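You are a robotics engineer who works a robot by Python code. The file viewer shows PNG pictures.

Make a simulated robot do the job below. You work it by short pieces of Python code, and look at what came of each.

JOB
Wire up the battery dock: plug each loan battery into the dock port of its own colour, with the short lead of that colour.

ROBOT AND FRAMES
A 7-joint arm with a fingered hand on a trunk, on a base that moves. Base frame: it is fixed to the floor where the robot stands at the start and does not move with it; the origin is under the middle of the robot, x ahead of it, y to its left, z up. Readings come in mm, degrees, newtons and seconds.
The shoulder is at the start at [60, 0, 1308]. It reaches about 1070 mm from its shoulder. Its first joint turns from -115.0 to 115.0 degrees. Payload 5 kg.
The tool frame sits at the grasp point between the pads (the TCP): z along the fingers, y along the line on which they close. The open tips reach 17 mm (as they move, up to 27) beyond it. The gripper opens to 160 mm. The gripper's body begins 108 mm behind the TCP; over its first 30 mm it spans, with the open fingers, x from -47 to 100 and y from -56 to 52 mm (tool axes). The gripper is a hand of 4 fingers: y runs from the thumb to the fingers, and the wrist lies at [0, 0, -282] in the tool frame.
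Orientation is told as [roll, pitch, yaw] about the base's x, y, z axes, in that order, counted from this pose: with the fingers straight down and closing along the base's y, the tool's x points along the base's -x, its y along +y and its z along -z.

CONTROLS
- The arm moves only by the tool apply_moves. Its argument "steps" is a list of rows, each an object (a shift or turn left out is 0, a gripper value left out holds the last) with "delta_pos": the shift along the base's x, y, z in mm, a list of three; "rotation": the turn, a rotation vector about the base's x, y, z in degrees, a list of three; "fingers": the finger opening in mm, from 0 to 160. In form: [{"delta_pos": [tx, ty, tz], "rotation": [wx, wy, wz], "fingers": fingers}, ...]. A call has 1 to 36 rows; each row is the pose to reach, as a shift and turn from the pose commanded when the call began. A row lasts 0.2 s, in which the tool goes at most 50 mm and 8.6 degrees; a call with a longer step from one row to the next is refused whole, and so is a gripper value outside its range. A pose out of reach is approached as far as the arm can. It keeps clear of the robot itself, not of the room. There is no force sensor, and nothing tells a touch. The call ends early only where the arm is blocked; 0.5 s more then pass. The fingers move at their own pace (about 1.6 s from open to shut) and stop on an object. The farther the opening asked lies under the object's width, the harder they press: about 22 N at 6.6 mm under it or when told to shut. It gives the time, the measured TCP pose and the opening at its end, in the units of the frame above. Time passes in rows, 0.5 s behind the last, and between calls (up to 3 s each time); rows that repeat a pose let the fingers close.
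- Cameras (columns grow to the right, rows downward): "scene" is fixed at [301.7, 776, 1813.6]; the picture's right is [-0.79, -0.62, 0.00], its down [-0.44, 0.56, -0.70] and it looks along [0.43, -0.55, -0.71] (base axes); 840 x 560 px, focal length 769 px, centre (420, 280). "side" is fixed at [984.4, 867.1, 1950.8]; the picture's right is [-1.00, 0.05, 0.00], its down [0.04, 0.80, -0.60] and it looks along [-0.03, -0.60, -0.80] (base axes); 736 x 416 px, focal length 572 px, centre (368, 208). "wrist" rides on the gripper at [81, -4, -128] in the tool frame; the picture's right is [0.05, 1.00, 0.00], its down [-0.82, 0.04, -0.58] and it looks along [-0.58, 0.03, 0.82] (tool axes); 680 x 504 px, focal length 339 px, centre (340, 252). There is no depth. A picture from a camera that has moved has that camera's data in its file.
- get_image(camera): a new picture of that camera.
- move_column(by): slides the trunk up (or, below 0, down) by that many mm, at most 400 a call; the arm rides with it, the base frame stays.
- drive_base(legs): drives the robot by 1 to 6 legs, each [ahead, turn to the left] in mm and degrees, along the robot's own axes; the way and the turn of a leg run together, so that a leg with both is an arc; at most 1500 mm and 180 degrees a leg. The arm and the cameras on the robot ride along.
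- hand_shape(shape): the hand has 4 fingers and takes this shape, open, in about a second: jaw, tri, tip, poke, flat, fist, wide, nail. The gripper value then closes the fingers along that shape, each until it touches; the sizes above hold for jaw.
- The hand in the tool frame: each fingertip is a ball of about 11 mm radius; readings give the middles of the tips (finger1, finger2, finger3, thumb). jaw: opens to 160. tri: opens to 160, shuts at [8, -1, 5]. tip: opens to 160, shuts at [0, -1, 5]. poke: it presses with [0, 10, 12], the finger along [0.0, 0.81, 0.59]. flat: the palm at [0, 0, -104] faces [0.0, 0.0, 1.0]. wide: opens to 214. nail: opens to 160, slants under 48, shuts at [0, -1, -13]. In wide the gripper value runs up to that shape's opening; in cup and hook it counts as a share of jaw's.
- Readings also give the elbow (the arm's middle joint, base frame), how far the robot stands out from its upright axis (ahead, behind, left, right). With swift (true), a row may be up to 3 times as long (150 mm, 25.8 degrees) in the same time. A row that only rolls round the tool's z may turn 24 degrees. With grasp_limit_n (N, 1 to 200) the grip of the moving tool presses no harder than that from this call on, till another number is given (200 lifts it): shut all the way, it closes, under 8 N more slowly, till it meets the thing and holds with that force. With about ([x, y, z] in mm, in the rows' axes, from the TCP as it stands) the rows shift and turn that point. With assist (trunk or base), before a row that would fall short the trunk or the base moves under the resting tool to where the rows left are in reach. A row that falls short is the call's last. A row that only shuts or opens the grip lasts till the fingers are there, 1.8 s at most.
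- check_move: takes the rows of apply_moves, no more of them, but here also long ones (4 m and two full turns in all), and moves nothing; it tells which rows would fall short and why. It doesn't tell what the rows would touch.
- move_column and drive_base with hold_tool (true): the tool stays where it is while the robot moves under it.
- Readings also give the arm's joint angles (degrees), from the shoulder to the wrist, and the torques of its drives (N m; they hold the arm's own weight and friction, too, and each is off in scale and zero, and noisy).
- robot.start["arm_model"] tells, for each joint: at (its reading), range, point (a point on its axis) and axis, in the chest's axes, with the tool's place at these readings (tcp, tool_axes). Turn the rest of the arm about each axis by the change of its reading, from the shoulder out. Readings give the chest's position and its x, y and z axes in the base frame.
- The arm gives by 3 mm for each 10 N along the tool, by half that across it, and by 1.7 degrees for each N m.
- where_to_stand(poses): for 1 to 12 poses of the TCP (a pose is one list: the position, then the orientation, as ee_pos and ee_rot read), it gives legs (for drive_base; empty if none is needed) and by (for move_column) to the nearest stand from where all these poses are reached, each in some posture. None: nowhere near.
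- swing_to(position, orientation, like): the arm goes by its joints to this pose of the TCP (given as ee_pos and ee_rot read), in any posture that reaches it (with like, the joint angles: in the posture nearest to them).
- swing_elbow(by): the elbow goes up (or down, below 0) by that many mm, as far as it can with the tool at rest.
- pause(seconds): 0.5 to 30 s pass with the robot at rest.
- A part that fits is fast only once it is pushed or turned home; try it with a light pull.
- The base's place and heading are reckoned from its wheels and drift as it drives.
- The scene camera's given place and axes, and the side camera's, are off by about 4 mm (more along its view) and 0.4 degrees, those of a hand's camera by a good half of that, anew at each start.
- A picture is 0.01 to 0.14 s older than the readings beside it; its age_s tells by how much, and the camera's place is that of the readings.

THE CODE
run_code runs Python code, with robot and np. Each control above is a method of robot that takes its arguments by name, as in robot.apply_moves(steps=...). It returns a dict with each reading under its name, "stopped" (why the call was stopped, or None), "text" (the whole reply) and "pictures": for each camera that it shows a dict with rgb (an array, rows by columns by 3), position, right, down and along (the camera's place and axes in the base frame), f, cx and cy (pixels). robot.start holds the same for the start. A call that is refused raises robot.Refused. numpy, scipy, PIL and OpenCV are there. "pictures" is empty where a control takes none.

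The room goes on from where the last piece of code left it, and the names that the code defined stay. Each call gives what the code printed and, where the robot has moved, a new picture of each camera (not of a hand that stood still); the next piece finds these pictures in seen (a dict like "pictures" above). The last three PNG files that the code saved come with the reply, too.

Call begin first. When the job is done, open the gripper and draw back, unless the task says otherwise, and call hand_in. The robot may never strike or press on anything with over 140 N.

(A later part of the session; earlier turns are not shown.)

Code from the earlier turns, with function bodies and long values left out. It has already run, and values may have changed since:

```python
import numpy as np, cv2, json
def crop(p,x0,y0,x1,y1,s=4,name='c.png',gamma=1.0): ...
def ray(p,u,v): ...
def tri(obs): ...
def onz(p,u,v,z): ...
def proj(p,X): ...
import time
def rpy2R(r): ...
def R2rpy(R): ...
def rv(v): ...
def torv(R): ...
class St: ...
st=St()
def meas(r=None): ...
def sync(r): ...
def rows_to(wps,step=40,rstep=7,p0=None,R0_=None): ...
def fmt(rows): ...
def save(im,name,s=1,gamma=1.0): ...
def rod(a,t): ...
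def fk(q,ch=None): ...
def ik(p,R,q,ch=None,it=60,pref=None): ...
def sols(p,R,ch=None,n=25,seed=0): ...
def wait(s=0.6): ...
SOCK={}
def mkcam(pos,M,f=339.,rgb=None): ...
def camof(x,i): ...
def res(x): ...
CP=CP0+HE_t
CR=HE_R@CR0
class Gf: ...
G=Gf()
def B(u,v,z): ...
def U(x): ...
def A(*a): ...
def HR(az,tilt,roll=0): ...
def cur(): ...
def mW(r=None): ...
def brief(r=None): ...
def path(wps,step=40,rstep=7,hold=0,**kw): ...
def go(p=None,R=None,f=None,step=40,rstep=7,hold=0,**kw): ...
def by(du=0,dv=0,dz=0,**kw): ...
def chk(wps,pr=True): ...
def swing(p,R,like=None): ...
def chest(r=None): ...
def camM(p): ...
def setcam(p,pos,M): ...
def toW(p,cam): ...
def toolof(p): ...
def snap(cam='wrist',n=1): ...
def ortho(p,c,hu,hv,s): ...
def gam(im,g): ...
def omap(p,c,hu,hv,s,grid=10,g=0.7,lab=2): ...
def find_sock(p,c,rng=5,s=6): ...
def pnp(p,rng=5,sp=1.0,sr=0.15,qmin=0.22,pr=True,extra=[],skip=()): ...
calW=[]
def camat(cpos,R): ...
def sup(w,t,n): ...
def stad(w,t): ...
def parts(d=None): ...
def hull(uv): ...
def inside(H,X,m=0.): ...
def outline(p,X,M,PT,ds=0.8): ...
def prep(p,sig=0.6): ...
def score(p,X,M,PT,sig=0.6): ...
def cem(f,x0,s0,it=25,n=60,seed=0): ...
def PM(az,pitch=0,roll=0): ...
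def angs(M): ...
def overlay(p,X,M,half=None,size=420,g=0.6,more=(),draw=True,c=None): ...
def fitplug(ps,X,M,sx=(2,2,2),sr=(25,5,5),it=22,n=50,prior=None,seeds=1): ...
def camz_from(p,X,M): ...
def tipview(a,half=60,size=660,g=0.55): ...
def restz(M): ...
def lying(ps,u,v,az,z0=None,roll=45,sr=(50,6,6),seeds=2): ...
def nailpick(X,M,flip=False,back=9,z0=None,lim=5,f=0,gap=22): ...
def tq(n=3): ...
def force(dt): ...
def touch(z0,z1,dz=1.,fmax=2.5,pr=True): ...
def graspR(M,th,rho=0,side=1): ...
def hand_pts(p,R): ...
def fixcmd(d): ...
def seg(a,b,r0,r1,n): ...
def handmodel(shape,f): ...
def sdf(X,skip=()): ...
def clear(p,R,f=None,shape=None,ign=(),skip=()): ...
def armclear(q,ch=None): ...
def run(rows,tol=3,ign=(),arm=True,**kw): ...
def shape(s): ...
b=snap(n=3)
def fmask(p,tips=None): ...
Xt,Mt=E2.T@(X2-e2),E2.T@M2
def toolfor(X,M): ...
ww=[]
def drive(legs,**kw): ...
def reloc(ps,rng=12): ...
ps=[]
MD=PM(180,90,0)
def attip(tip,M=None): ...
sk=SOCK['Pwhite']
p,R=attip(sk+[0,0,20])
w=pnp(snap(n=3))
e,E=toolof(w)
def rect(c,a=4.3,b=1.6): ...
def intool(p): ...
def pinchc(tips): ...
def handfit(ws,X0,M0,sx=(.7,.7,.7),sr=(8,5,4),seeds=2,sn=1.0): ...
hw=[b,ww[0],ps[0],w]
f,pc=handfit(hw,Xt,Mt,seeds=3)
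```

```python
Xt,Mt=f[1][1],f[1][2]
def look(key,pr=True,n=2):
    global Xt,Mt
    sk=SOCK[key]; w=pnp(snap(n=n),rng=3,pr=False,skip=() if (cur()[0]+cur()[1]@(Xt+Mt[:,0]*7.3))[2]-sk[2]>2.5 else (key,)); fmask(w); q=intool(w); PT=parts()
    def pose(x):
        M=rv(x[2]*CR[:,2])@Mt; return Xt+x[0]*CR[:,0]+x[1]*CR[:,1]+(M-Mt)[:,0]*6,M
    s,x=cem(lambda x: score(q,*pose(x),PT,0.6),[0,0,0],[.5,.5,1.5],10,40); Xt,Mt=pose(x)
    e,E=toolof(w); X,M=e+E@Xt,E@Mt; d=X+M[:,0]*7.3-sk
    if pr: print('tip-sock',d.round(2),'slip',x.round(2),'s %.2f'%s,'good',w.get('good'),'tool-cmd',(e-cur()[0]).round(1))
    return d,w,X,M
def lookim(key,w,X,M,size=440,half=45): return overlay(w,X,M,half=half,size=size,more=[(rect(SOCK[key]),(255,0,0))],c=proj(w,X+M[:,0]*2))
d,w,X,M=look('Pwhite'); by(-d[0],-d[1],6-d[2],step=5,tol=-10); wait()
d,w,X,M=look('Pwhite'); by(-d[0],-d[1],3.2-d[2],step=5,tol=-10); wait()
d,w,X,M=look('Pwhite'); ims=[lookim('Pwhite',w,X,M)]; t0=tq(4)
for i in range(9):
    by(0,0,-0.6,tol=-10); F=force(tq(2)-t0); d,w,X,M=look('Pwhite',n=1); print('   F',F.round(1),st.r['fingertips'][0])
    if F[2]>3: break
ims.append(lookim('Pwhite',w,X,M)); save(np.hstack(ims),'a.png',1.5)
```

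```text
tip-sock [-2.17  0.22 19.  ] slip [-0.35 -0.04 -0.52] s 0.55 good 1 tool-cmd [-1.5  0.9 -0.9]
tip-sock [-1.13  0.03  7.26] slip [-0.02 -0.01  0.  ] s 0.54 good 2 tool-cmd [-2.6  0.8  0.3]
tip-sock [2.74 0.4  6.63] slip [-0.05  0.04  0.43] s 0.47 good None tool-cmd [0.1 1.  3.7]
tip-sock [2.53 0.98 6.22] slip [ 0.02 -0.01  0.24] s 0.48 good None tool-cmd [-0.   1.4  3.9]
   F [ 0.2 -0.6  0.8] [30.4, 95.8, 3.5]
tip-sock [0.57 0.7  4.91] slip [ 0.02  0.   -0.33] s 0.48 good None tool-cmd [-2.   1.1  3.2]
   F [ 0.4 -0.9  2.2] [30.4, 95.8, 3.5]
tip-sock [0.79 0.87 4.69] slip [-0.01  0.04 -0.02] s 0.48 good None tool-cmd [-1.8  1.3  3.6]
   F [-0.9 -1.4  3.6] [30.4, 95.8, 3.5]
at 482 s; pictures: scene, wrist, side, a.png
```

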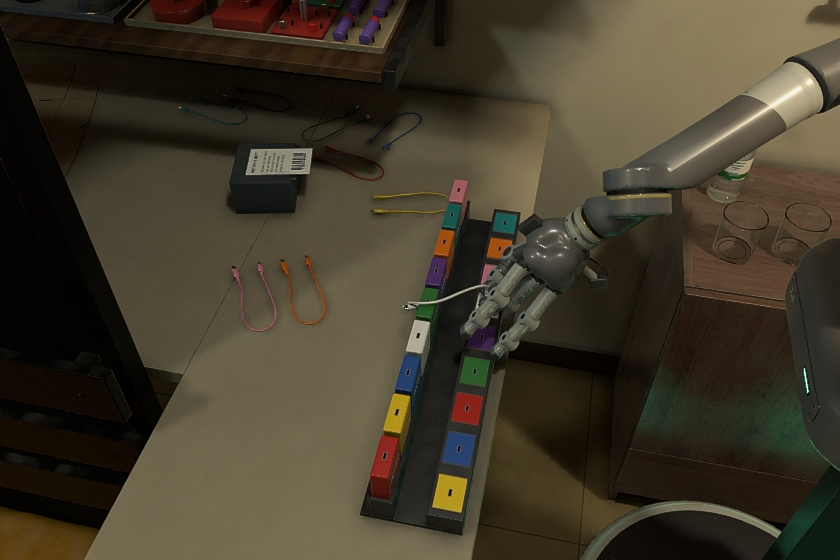

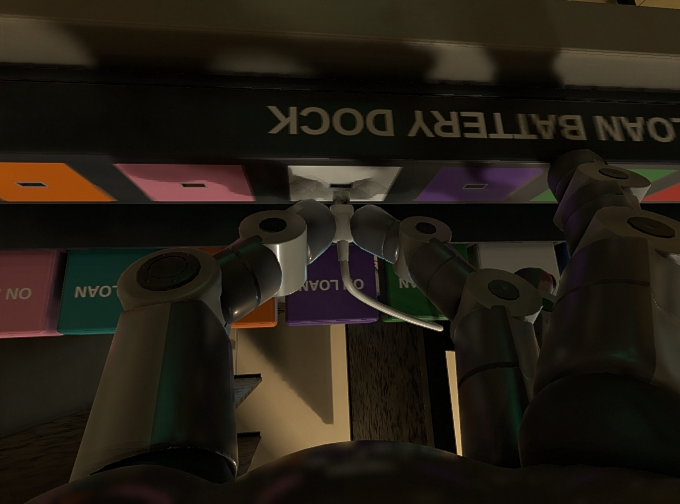

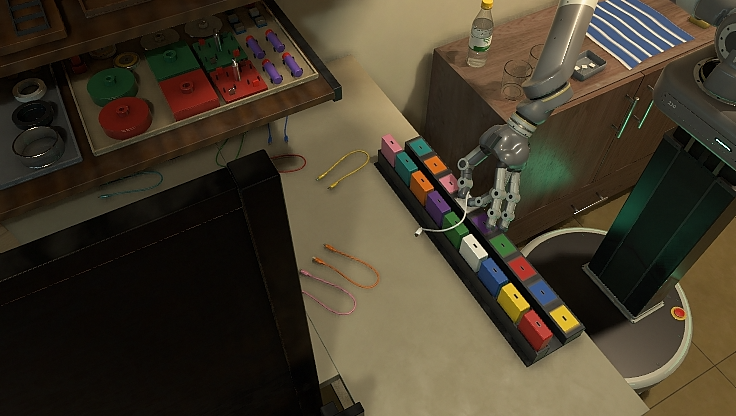

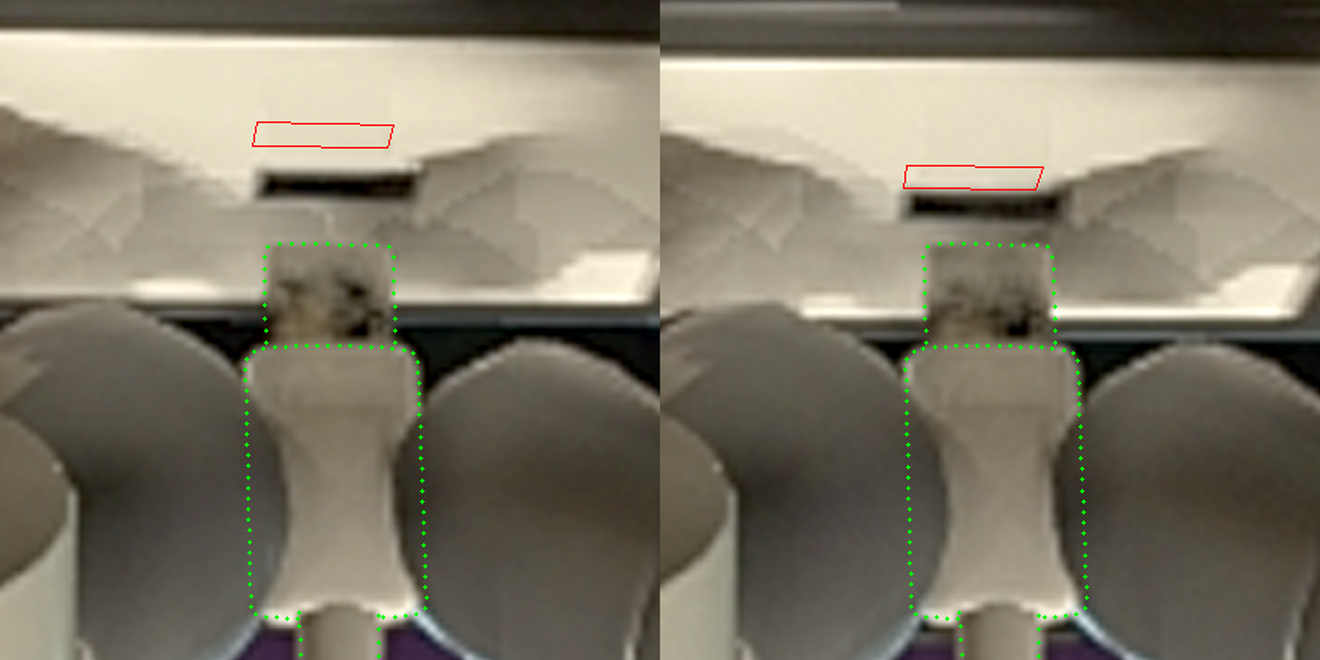

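```python
by(0,0,10,step=4,tol=-10); st.r=robot.swing_elbow(by=150); brief()
# tile size from the calibration views
prof=[]
for q in (calW[2],calW[10],calW[11],calW[1]):
    for k in ('Pwhite','Ppink','Porange','Pred','Pblue'):
        c=SOCK[k]; im,us,vs=ortho(q,c,32,34,8); g=im.astype(float)
        if (im.sum(2)==0).mean()>0.001: continue
        pu=g[:,34*8+60:34*8+130].mean(1); pv=g[32*8+40:32*8+100].mean(0)
        du=np.linalg.norm(np.gradient(pu,axis=0),axis=1); dv=np.linalg.norm(np.gradient(pv,axis=0),axis=1)
        from scipy.signal import find_peaks
        print(k,(us[find_peaks(du,height=1.5,distance=10)[0]]-c[0]).round(1),(vs[find_peaks(dv,height=2,distance=10)[0]]-c[1]).round(1))
save(np.vstack([omap(calW[2],SOCK['Ppink']+[0,33,0],32,70,9,grid=5),omap(calW[11],SOCK['Borange']+[0,33,0],20,70,9,grid=5)]),'a.png')
```

```text
t 483.9 at [ 689.6 -248.5  950.1] err [ 0.7 -1.2 -0.2] rerr [ 0.1 -0.2  0.1] gap 9.5 q [  90   73   55  135 -164   33  -16] elb [ 253. -454. 1403.] 
Pwhite [ 22.9  19.9  18.6 -18.6 -22.4 -23.7 -31.4] [ 24.3 -23.9]
Ppink [ 29.7  26.8  25.2  23.6  10.8   5.3 -15.9 -27.1] [ -5.4  -7.1 -17.7 -19.4 -21.6]
Pblue [ 30.3  24.1  18.9 -18.6 -22.7] [ 22.6   5.7  -0.1 -23.6 -26.1]
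Pwhite [ 29.2  23.4  19.9  18.7  17.2 -18.4 -20.3 -21.9 -23.2 -25.1 -26.8 -28.2] [ 24.1  22.3 -24.1]
at 484 s; pictures: scene, wrist, side, a.png
```

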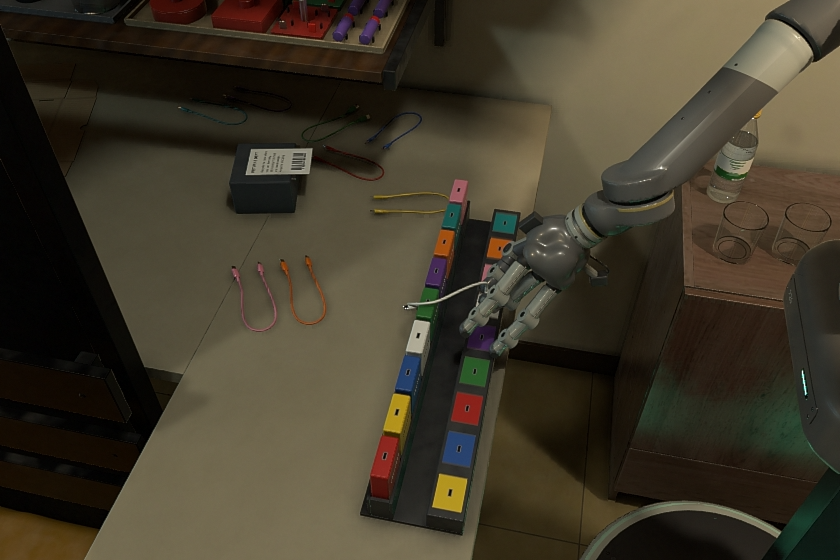

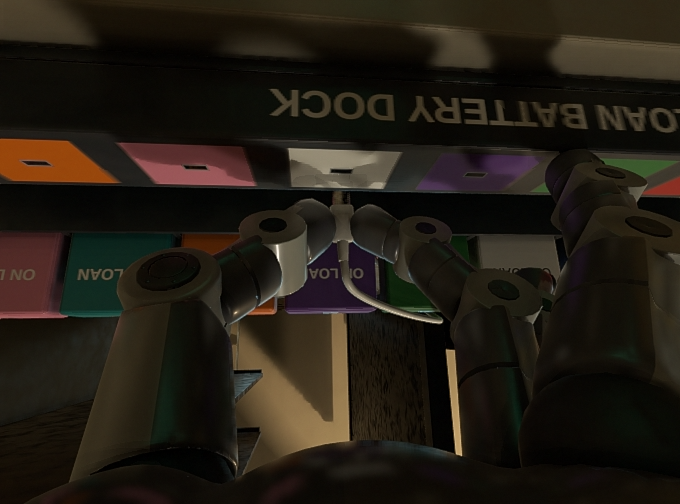

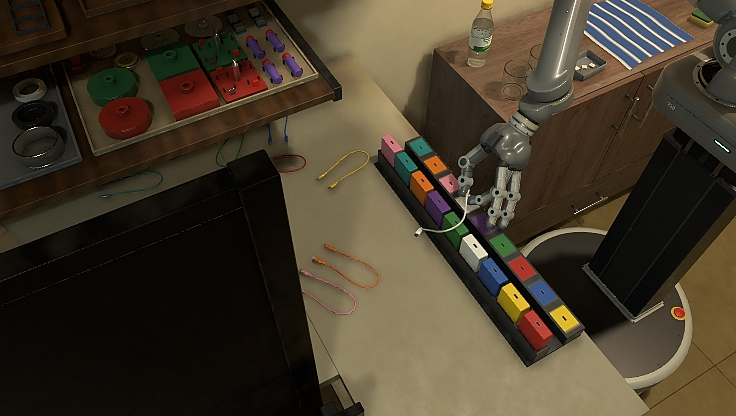

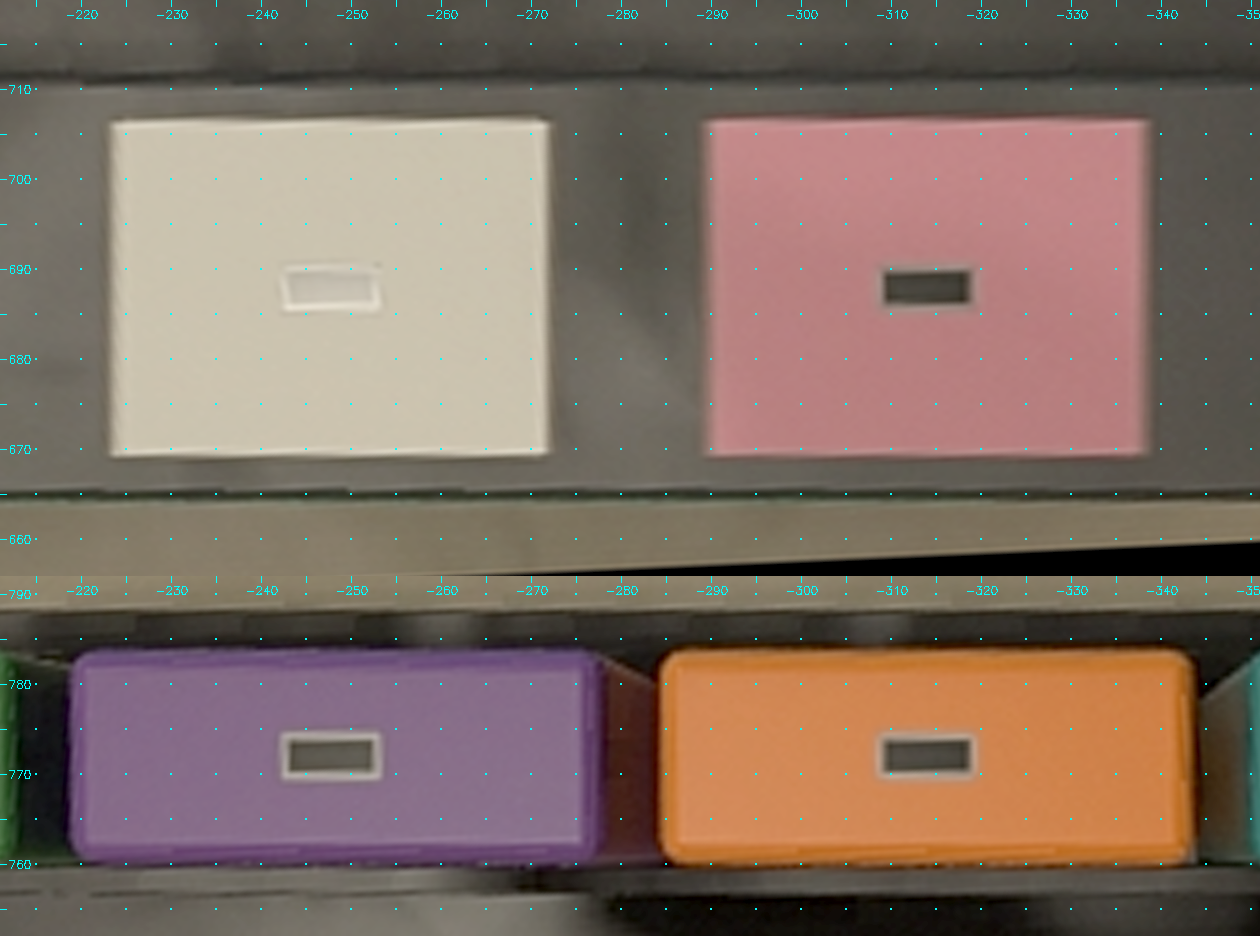

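```python
lib4='''
from scipy.optimize import minimize
def rect(c,a=4.8,b=1.8): return np.array([c+A(b*i,a*j,0) for i,j in ((1,1),(1,-1),(-1,-1),(-1,1))])
def find_sock(p,c,rng=5,s=6):
    dep=(np.array(c)-p['position'])@p['along']
    if dep<30 or p['position'][2]<c[2]+8: return None
    uv=proj(p,c); H,W=p['rgb'].shape[:2]
    O=proj(p,rect(c,5.6,2.7))-uv; I=proj(p,rect(c))-uv; Q=proj(p,rect(c,9,6.5))-uv
    hx,hy=(np.abs(O).max(0)+3).astype(int)+1; r=int(np.ceil(rng*p['f']/dep))
    if hx>45 or hy>45 or not(hx+2<uv[0]<W-hx-2 and hy+2<uv[1]<H-hy-2): return None
    def ras(P,pad=3):
        m=np.zeros(((2*(hy+pad)+1)*8,(2*(hx+pad)+1)*8),np.float32)
        cv2.fillConvexPoly(m,np.round(((P+[hx+pad+.5,hy+pad+.5])*8-.5)*16).astype(np.int32),1,cv2.LINE_8,4)
        return cv2.GaussianBlur(m,(0,0),4.2)
    mo,mi,mq=ras(O),ras(I),ras(Q)
    def samp(m,dx,dy):
        Am=np.array([[8,0,(3-dx)*8+3.5],[0,8,(3-dy)*8+3.5]],float)
        return cv2.warpAffine(m,Am,(2*hx+1,2*hy+1),flags=cv2.INTER_LINEAR|cv2.WARP_INVERSE_MAP)
    cx,cy=int(uv[0]),int(uv[1]); pad=r+max(hx,hy)+2
    if 'pad' not in p or p['pad'][0] is not p['rgb']: p['pad']=(p['rgb'],cv2.copyMakeBorder(np.sqrt(p['rgb'].astype(np.float32)/255+.005),120,120,120,120,cv2.BORDER_REPLICATE))
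    im=p['pad'][1]
    def patch(x,y,e=0): return im[y+120-hy-e:y+120+hy+1+e,x+120-hx-e:x+120+hx+1+e]
    r=min(r,70); o0,i0,q0=samp(mo,0,0),samp(mi,0,0),samp(mq,0,0)
    t=-(i0/i0.sum()-(o0-i0)/(o0-i0).sum()*.6-(q0-o0)/(q0-o0).sum()*.4)
    g=patch(cx,cy,r).max(2); cc=cv2.matchTemplate(g,t.astype(np.float32),cv2.TM_CCORR)
    cc=cc/(0.15+cv2.matchTemplate(g,(q0/q0.sum()).astype(np.float32),cv2.TM_CCORR))
    a,b=np.unravel_index(np.argmax(cc),cc.shape); x,y=cx+b-r,cy+a-r
    w=np.sqrt(q0.ravel())[:,None]; Y=patch(x,y).reshape(-1,3)*w
    yy,xx=np.mgrid[-hy:hy+1,-hx:hx+1]; Bg=np.c_[np.ones(xx.size),xx.ravel()/hx,yy.ravel()/hy]*w
    r0=np.linalg.lstsq(Bg,Y,rcond=None); r0=((Y-Bg@r0[0])**2).sum()+1e-6
    def f(d,full=False):
        Am=np.c_[Bg,samp(mo,*d).reshape(-1,1)*w,samp(mi,*d).reshape(-1,1)*w]; k=np.linalg.lstsq(Am,Y,rcond=None)[0]; e=((Y-Am@k)**2).sum()/r0
        return (e,k) if full else e
    o=minimize(f,[0,0],method='Nelder-Mead',options=dict(initial_simplex=[[-.3,-.3],[.4,0],[0,.4]],xatol=.02,fatol=1e-3))
    e,k=f(o.x,True)
    if np.abs(o.x).max()>1.6: return None
    px=A(x+.5,y+.5)+o.x
    return dict(px=px,q=(1-e) if k[4].mean()<-0.04 else 0,c=99,X=onz(p,*px,c[2]))
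_pnp=pnp
def pnp(p,rng=5,sp=1.0,sr=0.15,qmin=0.62,pr=True,extra=[],skip=()): return _pnp(p,rng,sp,sr,qmin,pr,extra,skip)
'''
exec(lib4)
t0=time.time(); w=snap(n=2)
for k in SOCK:
    d=find_sock(w,SOCK[k],4)
    if d: print(k,round(d['q'],2),d['px']-proj(w,SOCK[k]))
w=pnp(w); print(time.time()-t0)
for q in calW[1:4]: pnp(q)
for al in (0,5,10):
    print(al,[clear(*attip(sk-[0,0,2],rv([0,0,be])@rv([0,al,0])@MD),0)[0:2] for be in (0,3,6,9)])
```

```text
Porange 0.92 [3.28 3.97]
Ppink 0.87 [1.32 3.89]
Borange 0.47 [-0.49 -0.93]
Pwhite 0.94 [-0.1   3.51]
Ppurple 0.85 [-1.13  3.29]
Pgreen 0.29 [ 4.78 -4.62]
Bblue 0.5 [2.14 1.38]
pnp [-1.63  0.11 -0.74 -0.02  0.07 -0.08] n 4 good 4 med 0.04
2.0173401832580566
pnp [-0.24 -0.11 -0.01  0.02 -0.05 -0.  ] n 11 good 11 med 0.05
pnp [-0.19 -0.05 -0.05  0.01 -0.04 -0.01] n 11 good 11 med 0.07
pnp [-0.12  0.04  0.07 -0.   -0.02  0.02] n 7 good 7 med 0.03
0 [(-3.0, 'f1s'), (-0.4, 'thnail'), (-0.4, 'thnail'), (-0.4, 'thnail')]
5 [(-2.4, 'f1s'), (-1.2, 'thnail'), (-1.2, 'thnail'), (-1.2, 'thnail')]
10 [(-2.0, 'thnail'), (-2.0, 'thnail'), (-2.0, 'thnail'), (-2.0, 'thnail')]
at 484 s; pictures: none, as the robot has not moved
```

```python
go(*attip(sk+[0,0,10],rv([0,0,5])@MD),step=4,rstep=2); wait()
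d,w,X,M=look('Pwhite'); by(-d[0],-d[1],5-d[2],step=5,tol=-10); wait()
d,w,X,M=look('Pwhite'); by(-d[0],-d[1],2.2-d[2],step=5,tol=-10); wait()
d,w,X,M=look('Pwhite'); ims=[lookim('Pwhite',w,X,M)]; t0=tq(4)
for i in range(9):
    by(0,0,-0.6,tol=-10); F=force(tq(2)-t0); d,w,X,M=look('Pwhite',n=1); print('   F',F.round(1))
    if F[2]>2.5: break
ims.append(lookim('Pwhite',w,X,M)); save(np.hstack(ims),'a.png',1.5)
```

```text
tip-sock [-2.07  0.55  8.69] slip [ 0.03 -0.06 -0.3 ] s 0.55 good 3 tool-cmd [-2.1  0.6 -1.2]
tip-sock [-0.08 -0.87  5.35] slip [-0.04  0.06 -0.17] s 0.52 good 3 tool-cmd [-2.2 -0.2 -1. ]
tip-sock [-0.31  0.84  1.24] slip [-0.19  0.05  0.15] s 0.52 good 3 tool-cmd [-2.5  0.8 -2. ]
tip-sock [-0.12  0.76  1.  ] slip [0.01 0.23 0.11] s 0.49 good 3 tool-cmd [-2.4  0.7 -1.8]
   F [ 0.4 -0.2 -0.6]
tip-sock [-0.16  0.76  0.73] slip [0.03 0.22 0.34] s 0.49 good 2 tool-cmd [-2.4  0.6 -1.7]
   F [ 2.5 -0.5 -0.6]
tip-sock [-0.09  1.27  0.8 ] slip [ 0.01  0.16 -0.13] s 0.47 good 2 tool-cmd [-2.4  1.1 -1.2]
   F [ 2.4 -0.3 -0.4]
tip-sock [-0.01  0.18  0.81] slip [-0.15  0.18 -0.23] s 0.47 good 2 tool-cmd [-2.4  0.2 -0.8]
   F [ 2.9 -1.3  0.5]
tip-sock [-0.06  0.02  0.8 ] slip [0.04 0.17 0.  ] s 0.47 good 2 tool-cmd [-2.5  0.  -0.3]
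   F [ 2.5 -0.7  1.6]
tip-sock [-0.61  0.33 -0.07] slip [ 0.14 -0.62 -0.05] s 0.47 good 2 tool-cmd [-2.9  0.2 -0. ]
   F [ 3.2 -1.6  3.2]
at 496 s; pictures: scene, wrist, side, a.png
```

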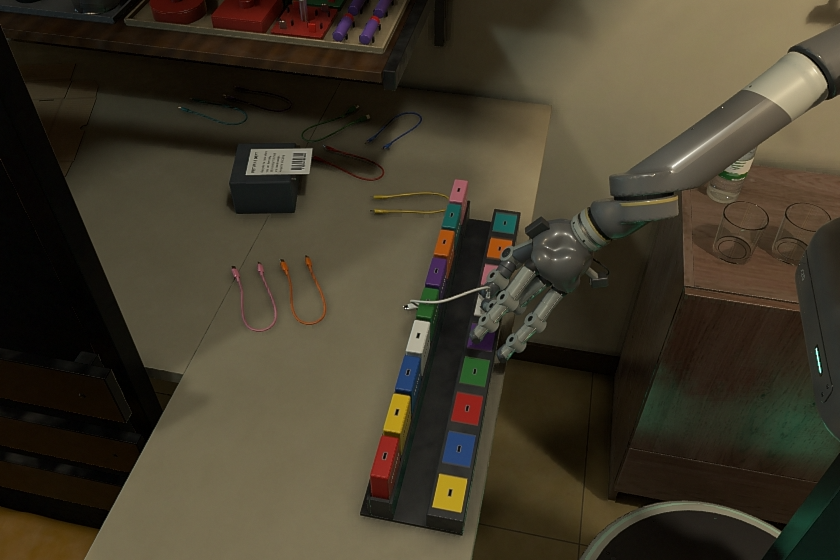

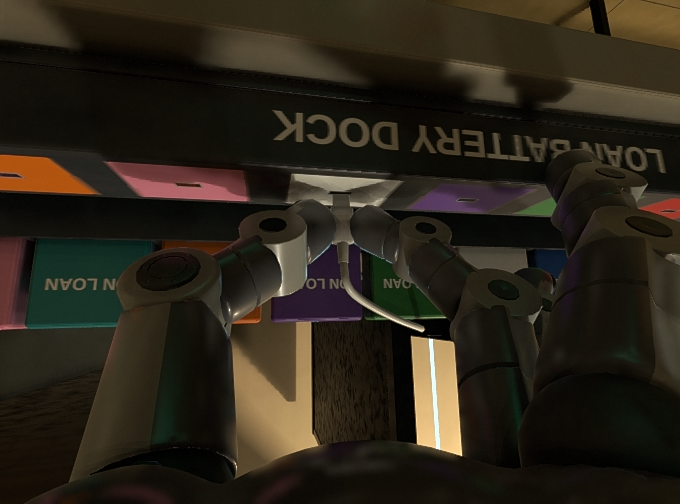

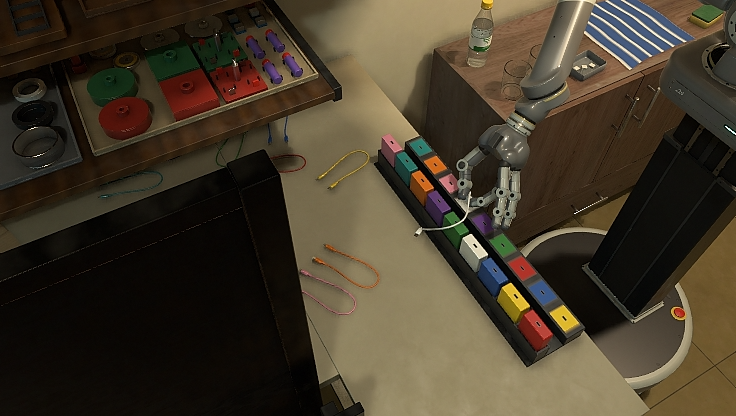

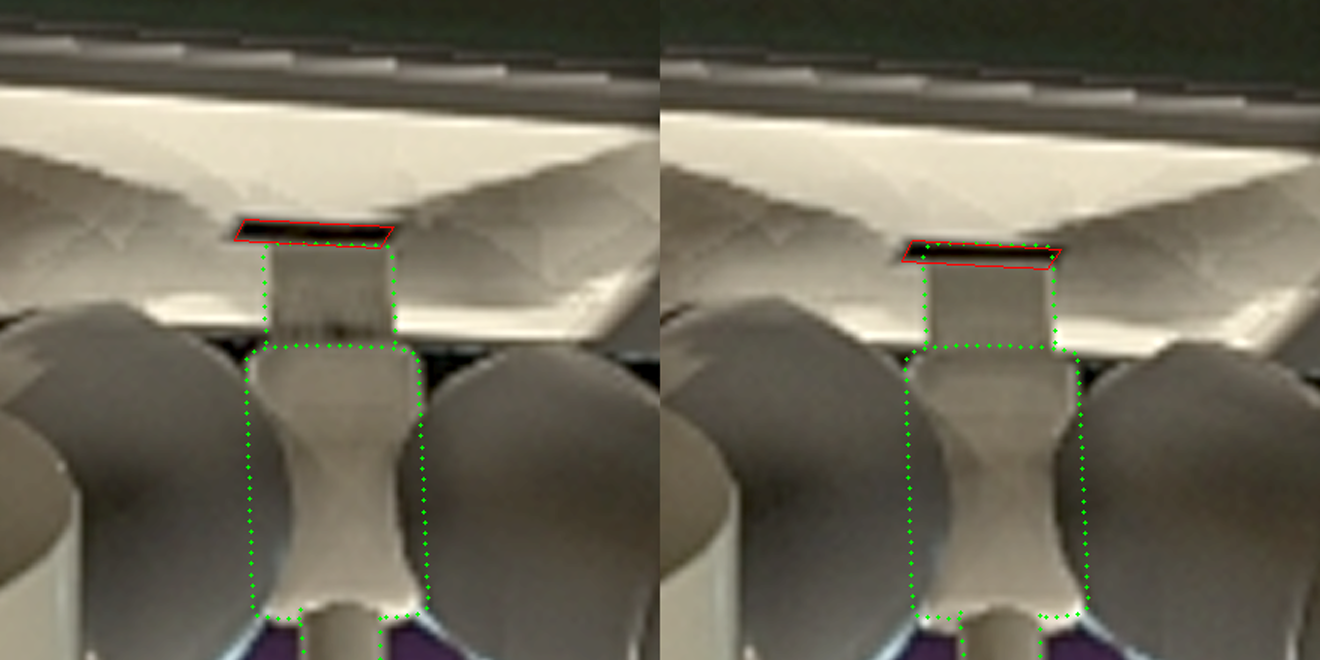

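```python
w=pnp(snap(n=4),rng=3,skip=('Pwhite',)); fmask(w); e,E=toolof(w); pcw=e+E@pinchc(w['tips'])
def low(X,M): return (X+parts()[0]@M.T)[:,2].min()
def pr1(X,M):
    d=M.T@(pcw-X); return 0.004*d[2]**2/1.0+0.05*(low(X,M)-917.4)**2
f=fitplug([w],e+E@Xt,E@Mt,sx=(1.5,.5,.7),sr=(8,8,3),prior=pr1,seeds=3)
for s,X,M in f: print(round(s,3),'tip',X+M[:,0]*7.3-sk,torv(M@MD.T),'pinch',M.T@(pcw-X))
f2=fitplug([w],e+E@Xt,E@Mt,sx=(1.5,.5,.7),sr=(8,8,3),prior=lambda X,M:0.004*(M.T@(pcw-X))[2]**2,seeds=3)
for s,X,M in f2: print('free',round(s,3),'tip',X+M[:,0]*7.3-sk,torv(M@MD.T),'pinch',M.T@(pcw-X))
save(np.hstack([lookim('Pwhite',w,*f[0][1:],size=660,half=42),overlay(w,*f[0][1:],size=660,half=42,draw=False,c=proj(w,f[0][1]+f[0][2][:,0]*2))]),'a.png')
```

```text
pnp [-1.79 -0.09 -2.48 -0.03  0.08  0.02] n 2 good 2 med 0.01
0.49 tip [-2.37 -0.41  0.21] [-2.56  4.67 -4.26] pinch [-10.98  -0.94  -0.11]
0.49 tip [-2.37 -0.44  0.2 ] [-2.55  4.64 -4.46] pinch [-10.99  -0.98  -0.12]
0.49 tip [-2.45 -0.44  0.24] [-2.53  4.37 -4.4 ] pinch [-10.95  -0.99  -0.28]
free 0.49 tip [-2.43 -0.4   0.22] [-2.47  4.61 -4.23] pinch [-10.96  -0.96  -0.2 ]
free 0.49 tip [-2.55 -0.49  0.28] [-2.57  4.64 -4.19] pinch [-10.93  -1.03  -0.3 ]
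free 0.489 tip [-2.25 -0.38  0.18] [-2.35  4.44 -4.22] pinch [-10.99  -0.97  -0.07]
at 496 s; pictures: a.png
```

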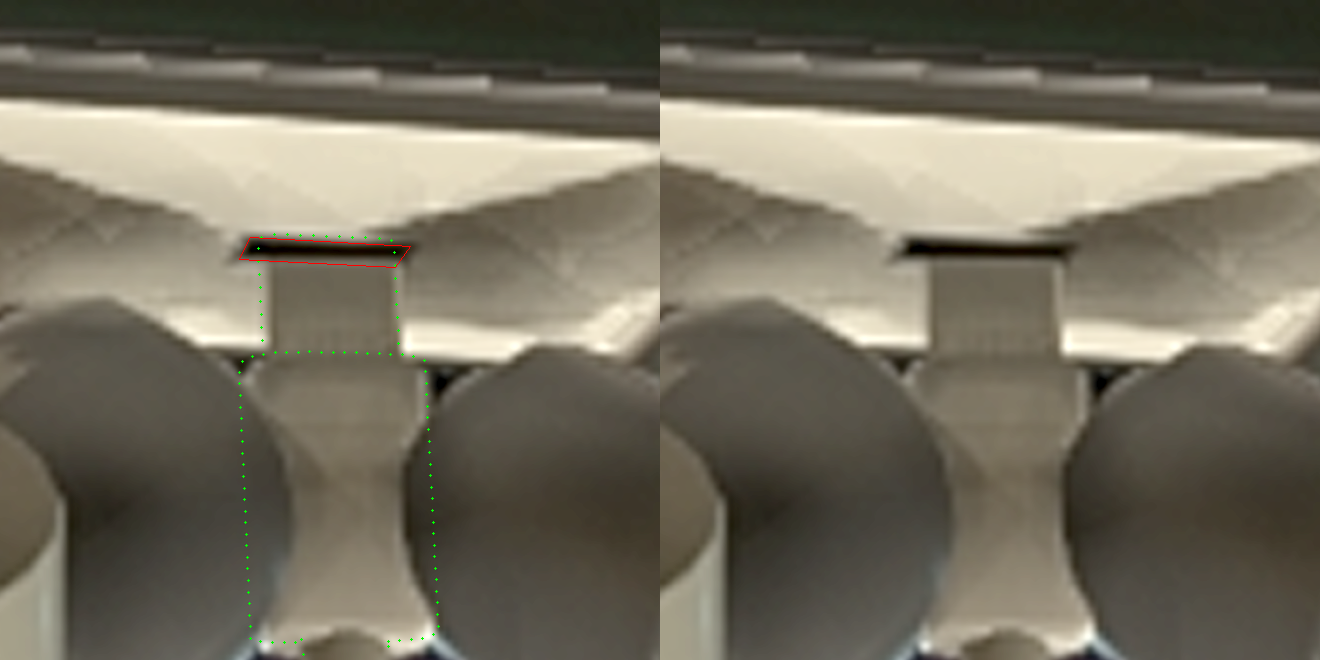

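```python
w0=w; by(0,0,7,step=3,tol=-10); wait(); w=pnp(snap(n=4),rng=3); fmask(w)
f,pc=handfit([w],Xt,Mt,sr=(8,8,3),seeds=3)
for s,X,M in f: print(round(s,3),X+M[:,0]*7.3,torv(Mt.T@M),'pinch',M.T@(pc-X))
print('old tip',Xt+Mt[:,0]*7.3)
c=proj(intool(w),Xt-Mt[:,0]*8)
save(np.hstack([overlay(intool(h),*f[0][1:],size=450,half=40,draw=dr,c=c) for h,dr in ((hw[0],False),(w,False),(w,True))]),'a.png')
```

```text
pnp [-2.62 -0.15 -1.05 -0.    0.08  0.14] n 3 good 3 med 0.08
0.526 [11.85 -2.51 18.62] [ 3.94  4.96 -1.49] pinch [-11.29  -0.78  -0.32]
0.526 [12.01 -2.53 18.93] [-5.55  3.39 -0.82] pinch [-11.64  -0.66   0.18]
0.526 [12.06 -2.53 18.85] [-6.22  3.34 -0.77] pinch [-11.61  -0.65   0.1 ]
old tip [12.6  -2.71 17.22]
at 497 s; pictures: scene, wrist, side, a.png
```

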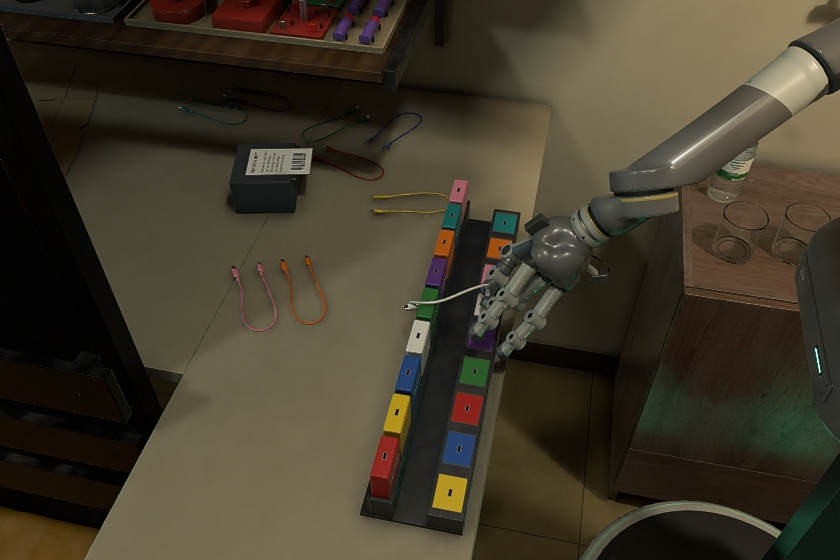

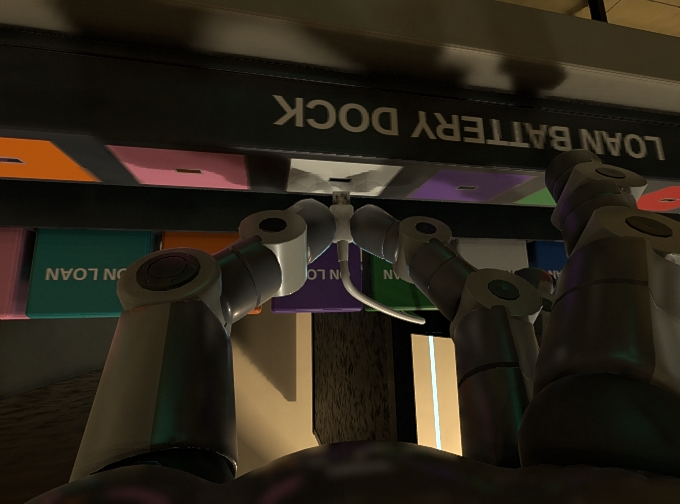

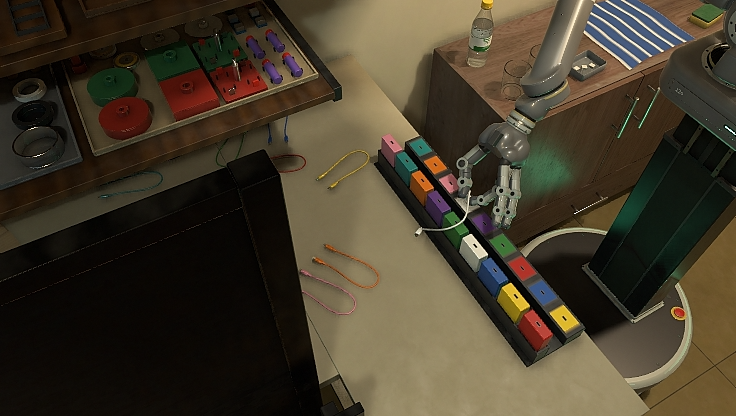

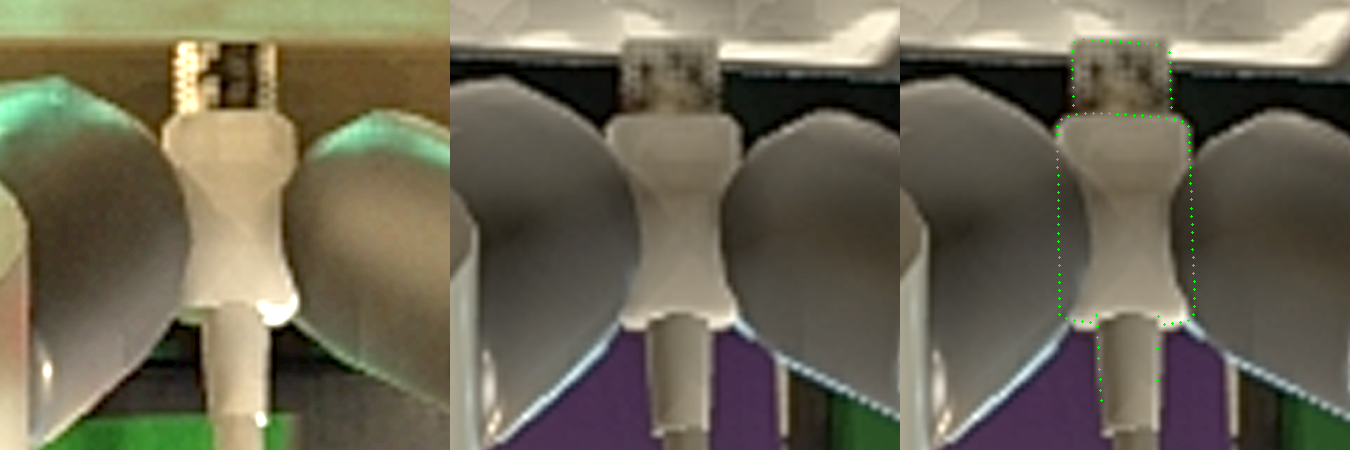

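```python
e0,E0=toolof(pnp(w0,rng=2,pr=False,skip=('Pwhite',))); e1,E1=toolof(w); print(e0,e1)
tg=e0+[-2.3,0.1,0]; dd=tg-e1; print(dd)
by(dd[0],dd[1],0,tol=-10); by(0,0,dd[2]+2.4,step=3,tol=-10); wait(); t0=tq(4); ims=[]
for i in range(8):
    by(0,0,-0.8,tol=-10); F=force(tq(2)-t0); w=pnp(snap(n=2),rng=3,pr=False,skip=('Pwhite',)); e,E=toolof(w); print((e-tg).round(2),'F',F.round(1))
    ims.append(overlay(w,sk,MD,half=22,size=330,draw=False,c=proj(w,sk+[0,0,3]),more=[(rect(sk),(255,0,0))]))
    if F[2]>4: break
ims+=[ims[0]*0]*(8-len(ims)); save(np.vstack([np.hstack(ims[:4]),np.hstack(ims[4:])]),'a.png')
```

```text
[ 684.12 -246.4   938.59] [ 685.02 -246.39  944.68]
[-3.2   0.08 -6.09]
[0.02 0.02 2.07] F [-0.1  0.1  0.2]
[-0.18  0.89  0.91] F [ 0.1  0.3 -0.5]
[-1.15  0.64  0.51] F [ 0.3 -0.   2. ]
[-0.35  0.34  0.24] F [0.1 0.3 3.2]
[-0.93  0.58  0.12] F [ 0.3 -0.   5.4]
at 505 s; pictures: scene, wrist, side, a.png
```

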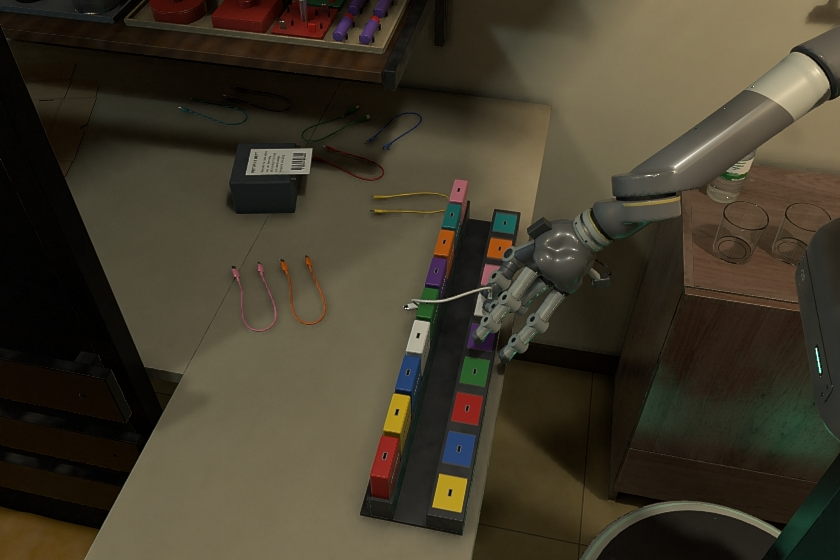

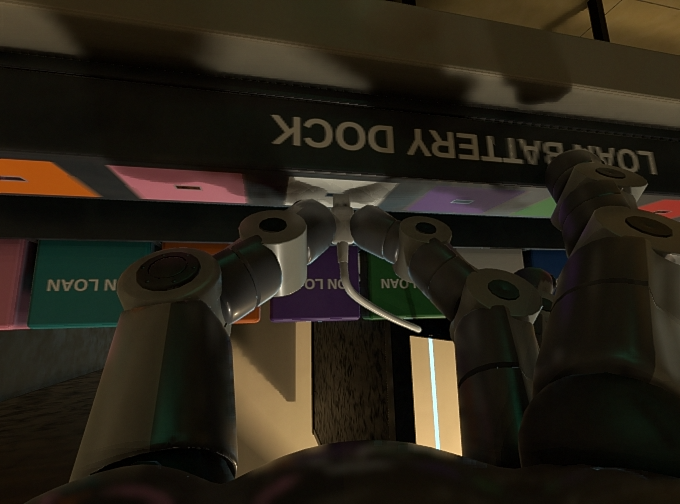

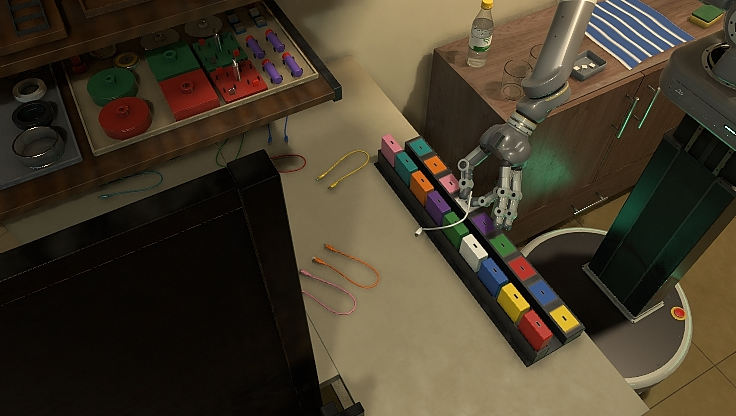

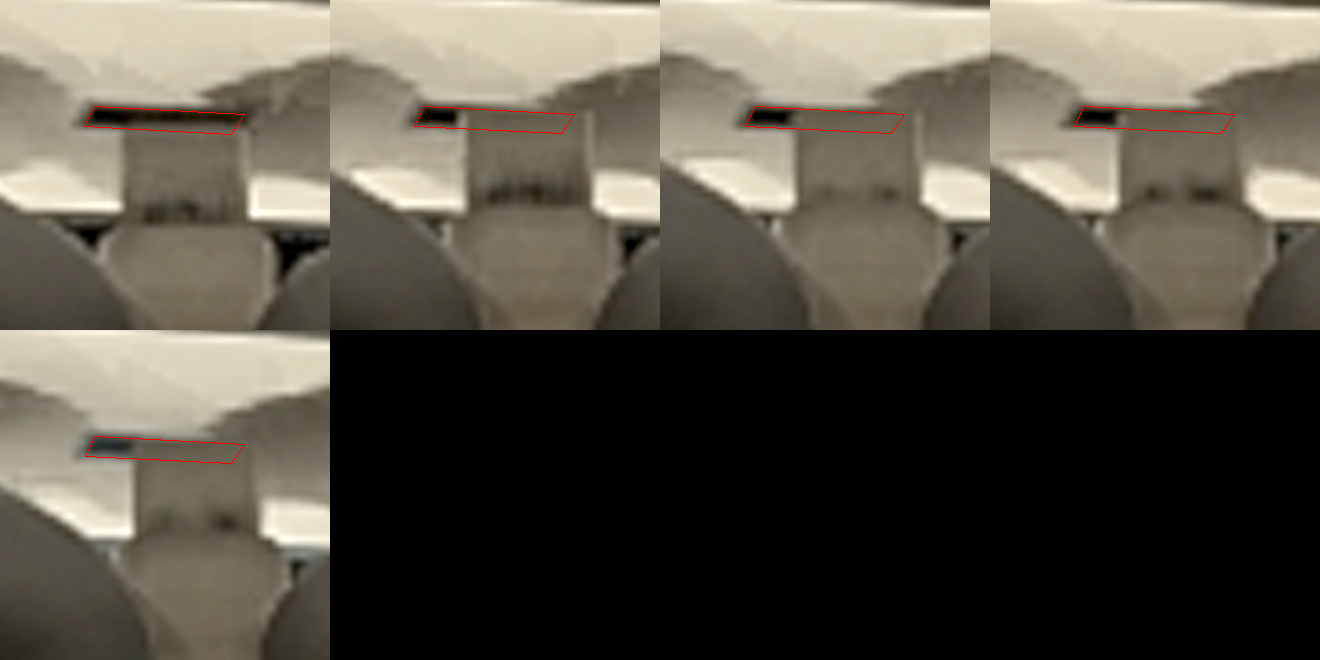

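```python
by(0,0,1.0,tol=-10); ims=[]
def step(du,dv,dz,key='Pwhite'):
    by(du,dv,dz,tol=-10); F=force(tq(2)-t0); w=pnp(snap(n=2),rng=3,pr=False,skip=(key,)); e,E=toolof(w); print((e-tg).round(2),'F',F.round(1))
    ims.append(overlay(w,SOCK[key],MD,half=22,size=330,draw=False,c=proj(w,SOCK[key]+[0,0,3]),more=[(rect(SOCK[key]),(255,0,0))])); return F,e
def sheet(ims,n=4,name='a.png'):
    ims=list(ims)+[ims[0]*0]*((-len(ims))%n); save(np.vstack([np.hstack(ims[i:i+n]) for i in range(0,len(ims),n)]),name)
for i in range(4): step(0.1,-0.55,0)
for i in range(4):
    F,e=step(0,0,-0.7)
    if F[2]>6: break
sheet(ims)
```

```text
[-0.79  0.13  0.37] F [-0.6  1.   4.1]
[-0.69 -0.19  0.32] F [-0.7  1.1  3.8]
[-0.63 -0.35  0.32] F [-0.8  1.6  3.6]
[-0.43 -1.8  -0.07] F [-1.4  1.7  3.4]
[-0.61 -1.67 -0.22] F [0.  1.3 3.3]
[ 0.05 -1.41 -0.51] F [0.1 1.  5. ]
[-0.04 -1.64 -0.56] F [-0.9  2.   6.4]
at 512 s; pictures: scene, wrist, side, a.png
```

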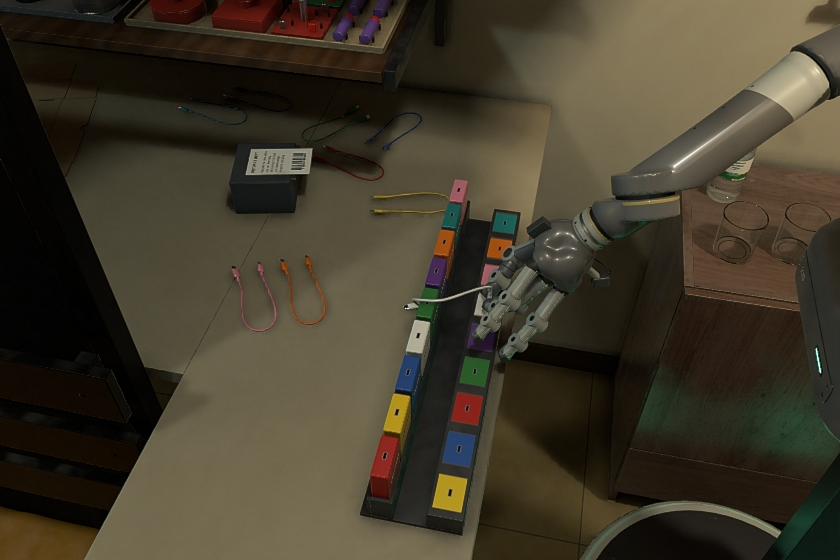

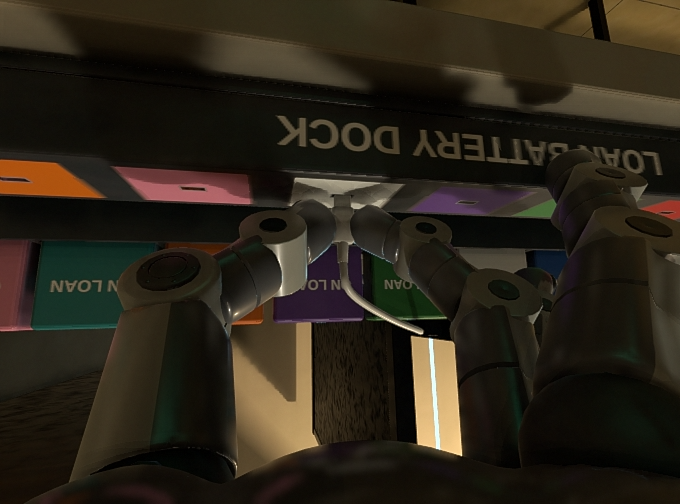

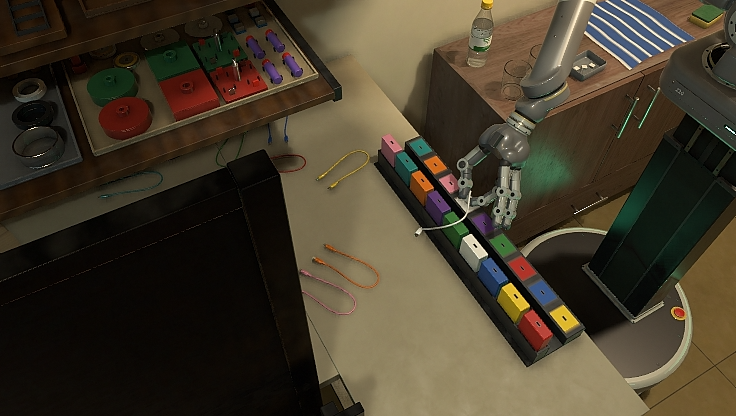

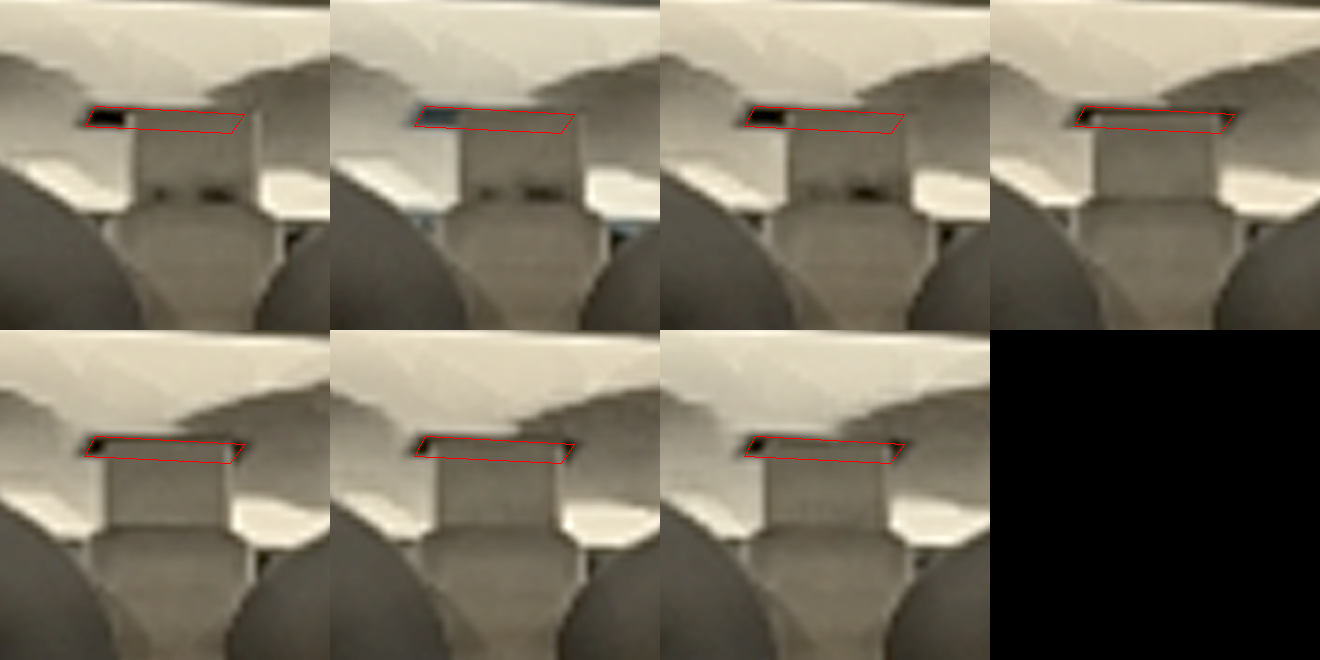

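```python
by(0,0,1.5,tol=-10); ims=[]
def pic(key='Pwhite',half=45,size=330,dz=9):
    w=pnp(snap(n=2),rng=3,pr=False,skip=(key,)); ims.append(overlay(w,SOCK[key],MD,half=half,size=size,draw=False,c=proj(w,SOCK[key]+[0,0,dz]),more=[(rect(SOCK[key]),(255,0,0))])); return w
pic(); go(f=13,hold=1,tol=-10); pic(); print(st.r['finger_gap']); wait(1); w=pic()
sheet(ims,3)
```

```text
12.1
at 514 s; pictures: scene, wrist, side, a.png
```

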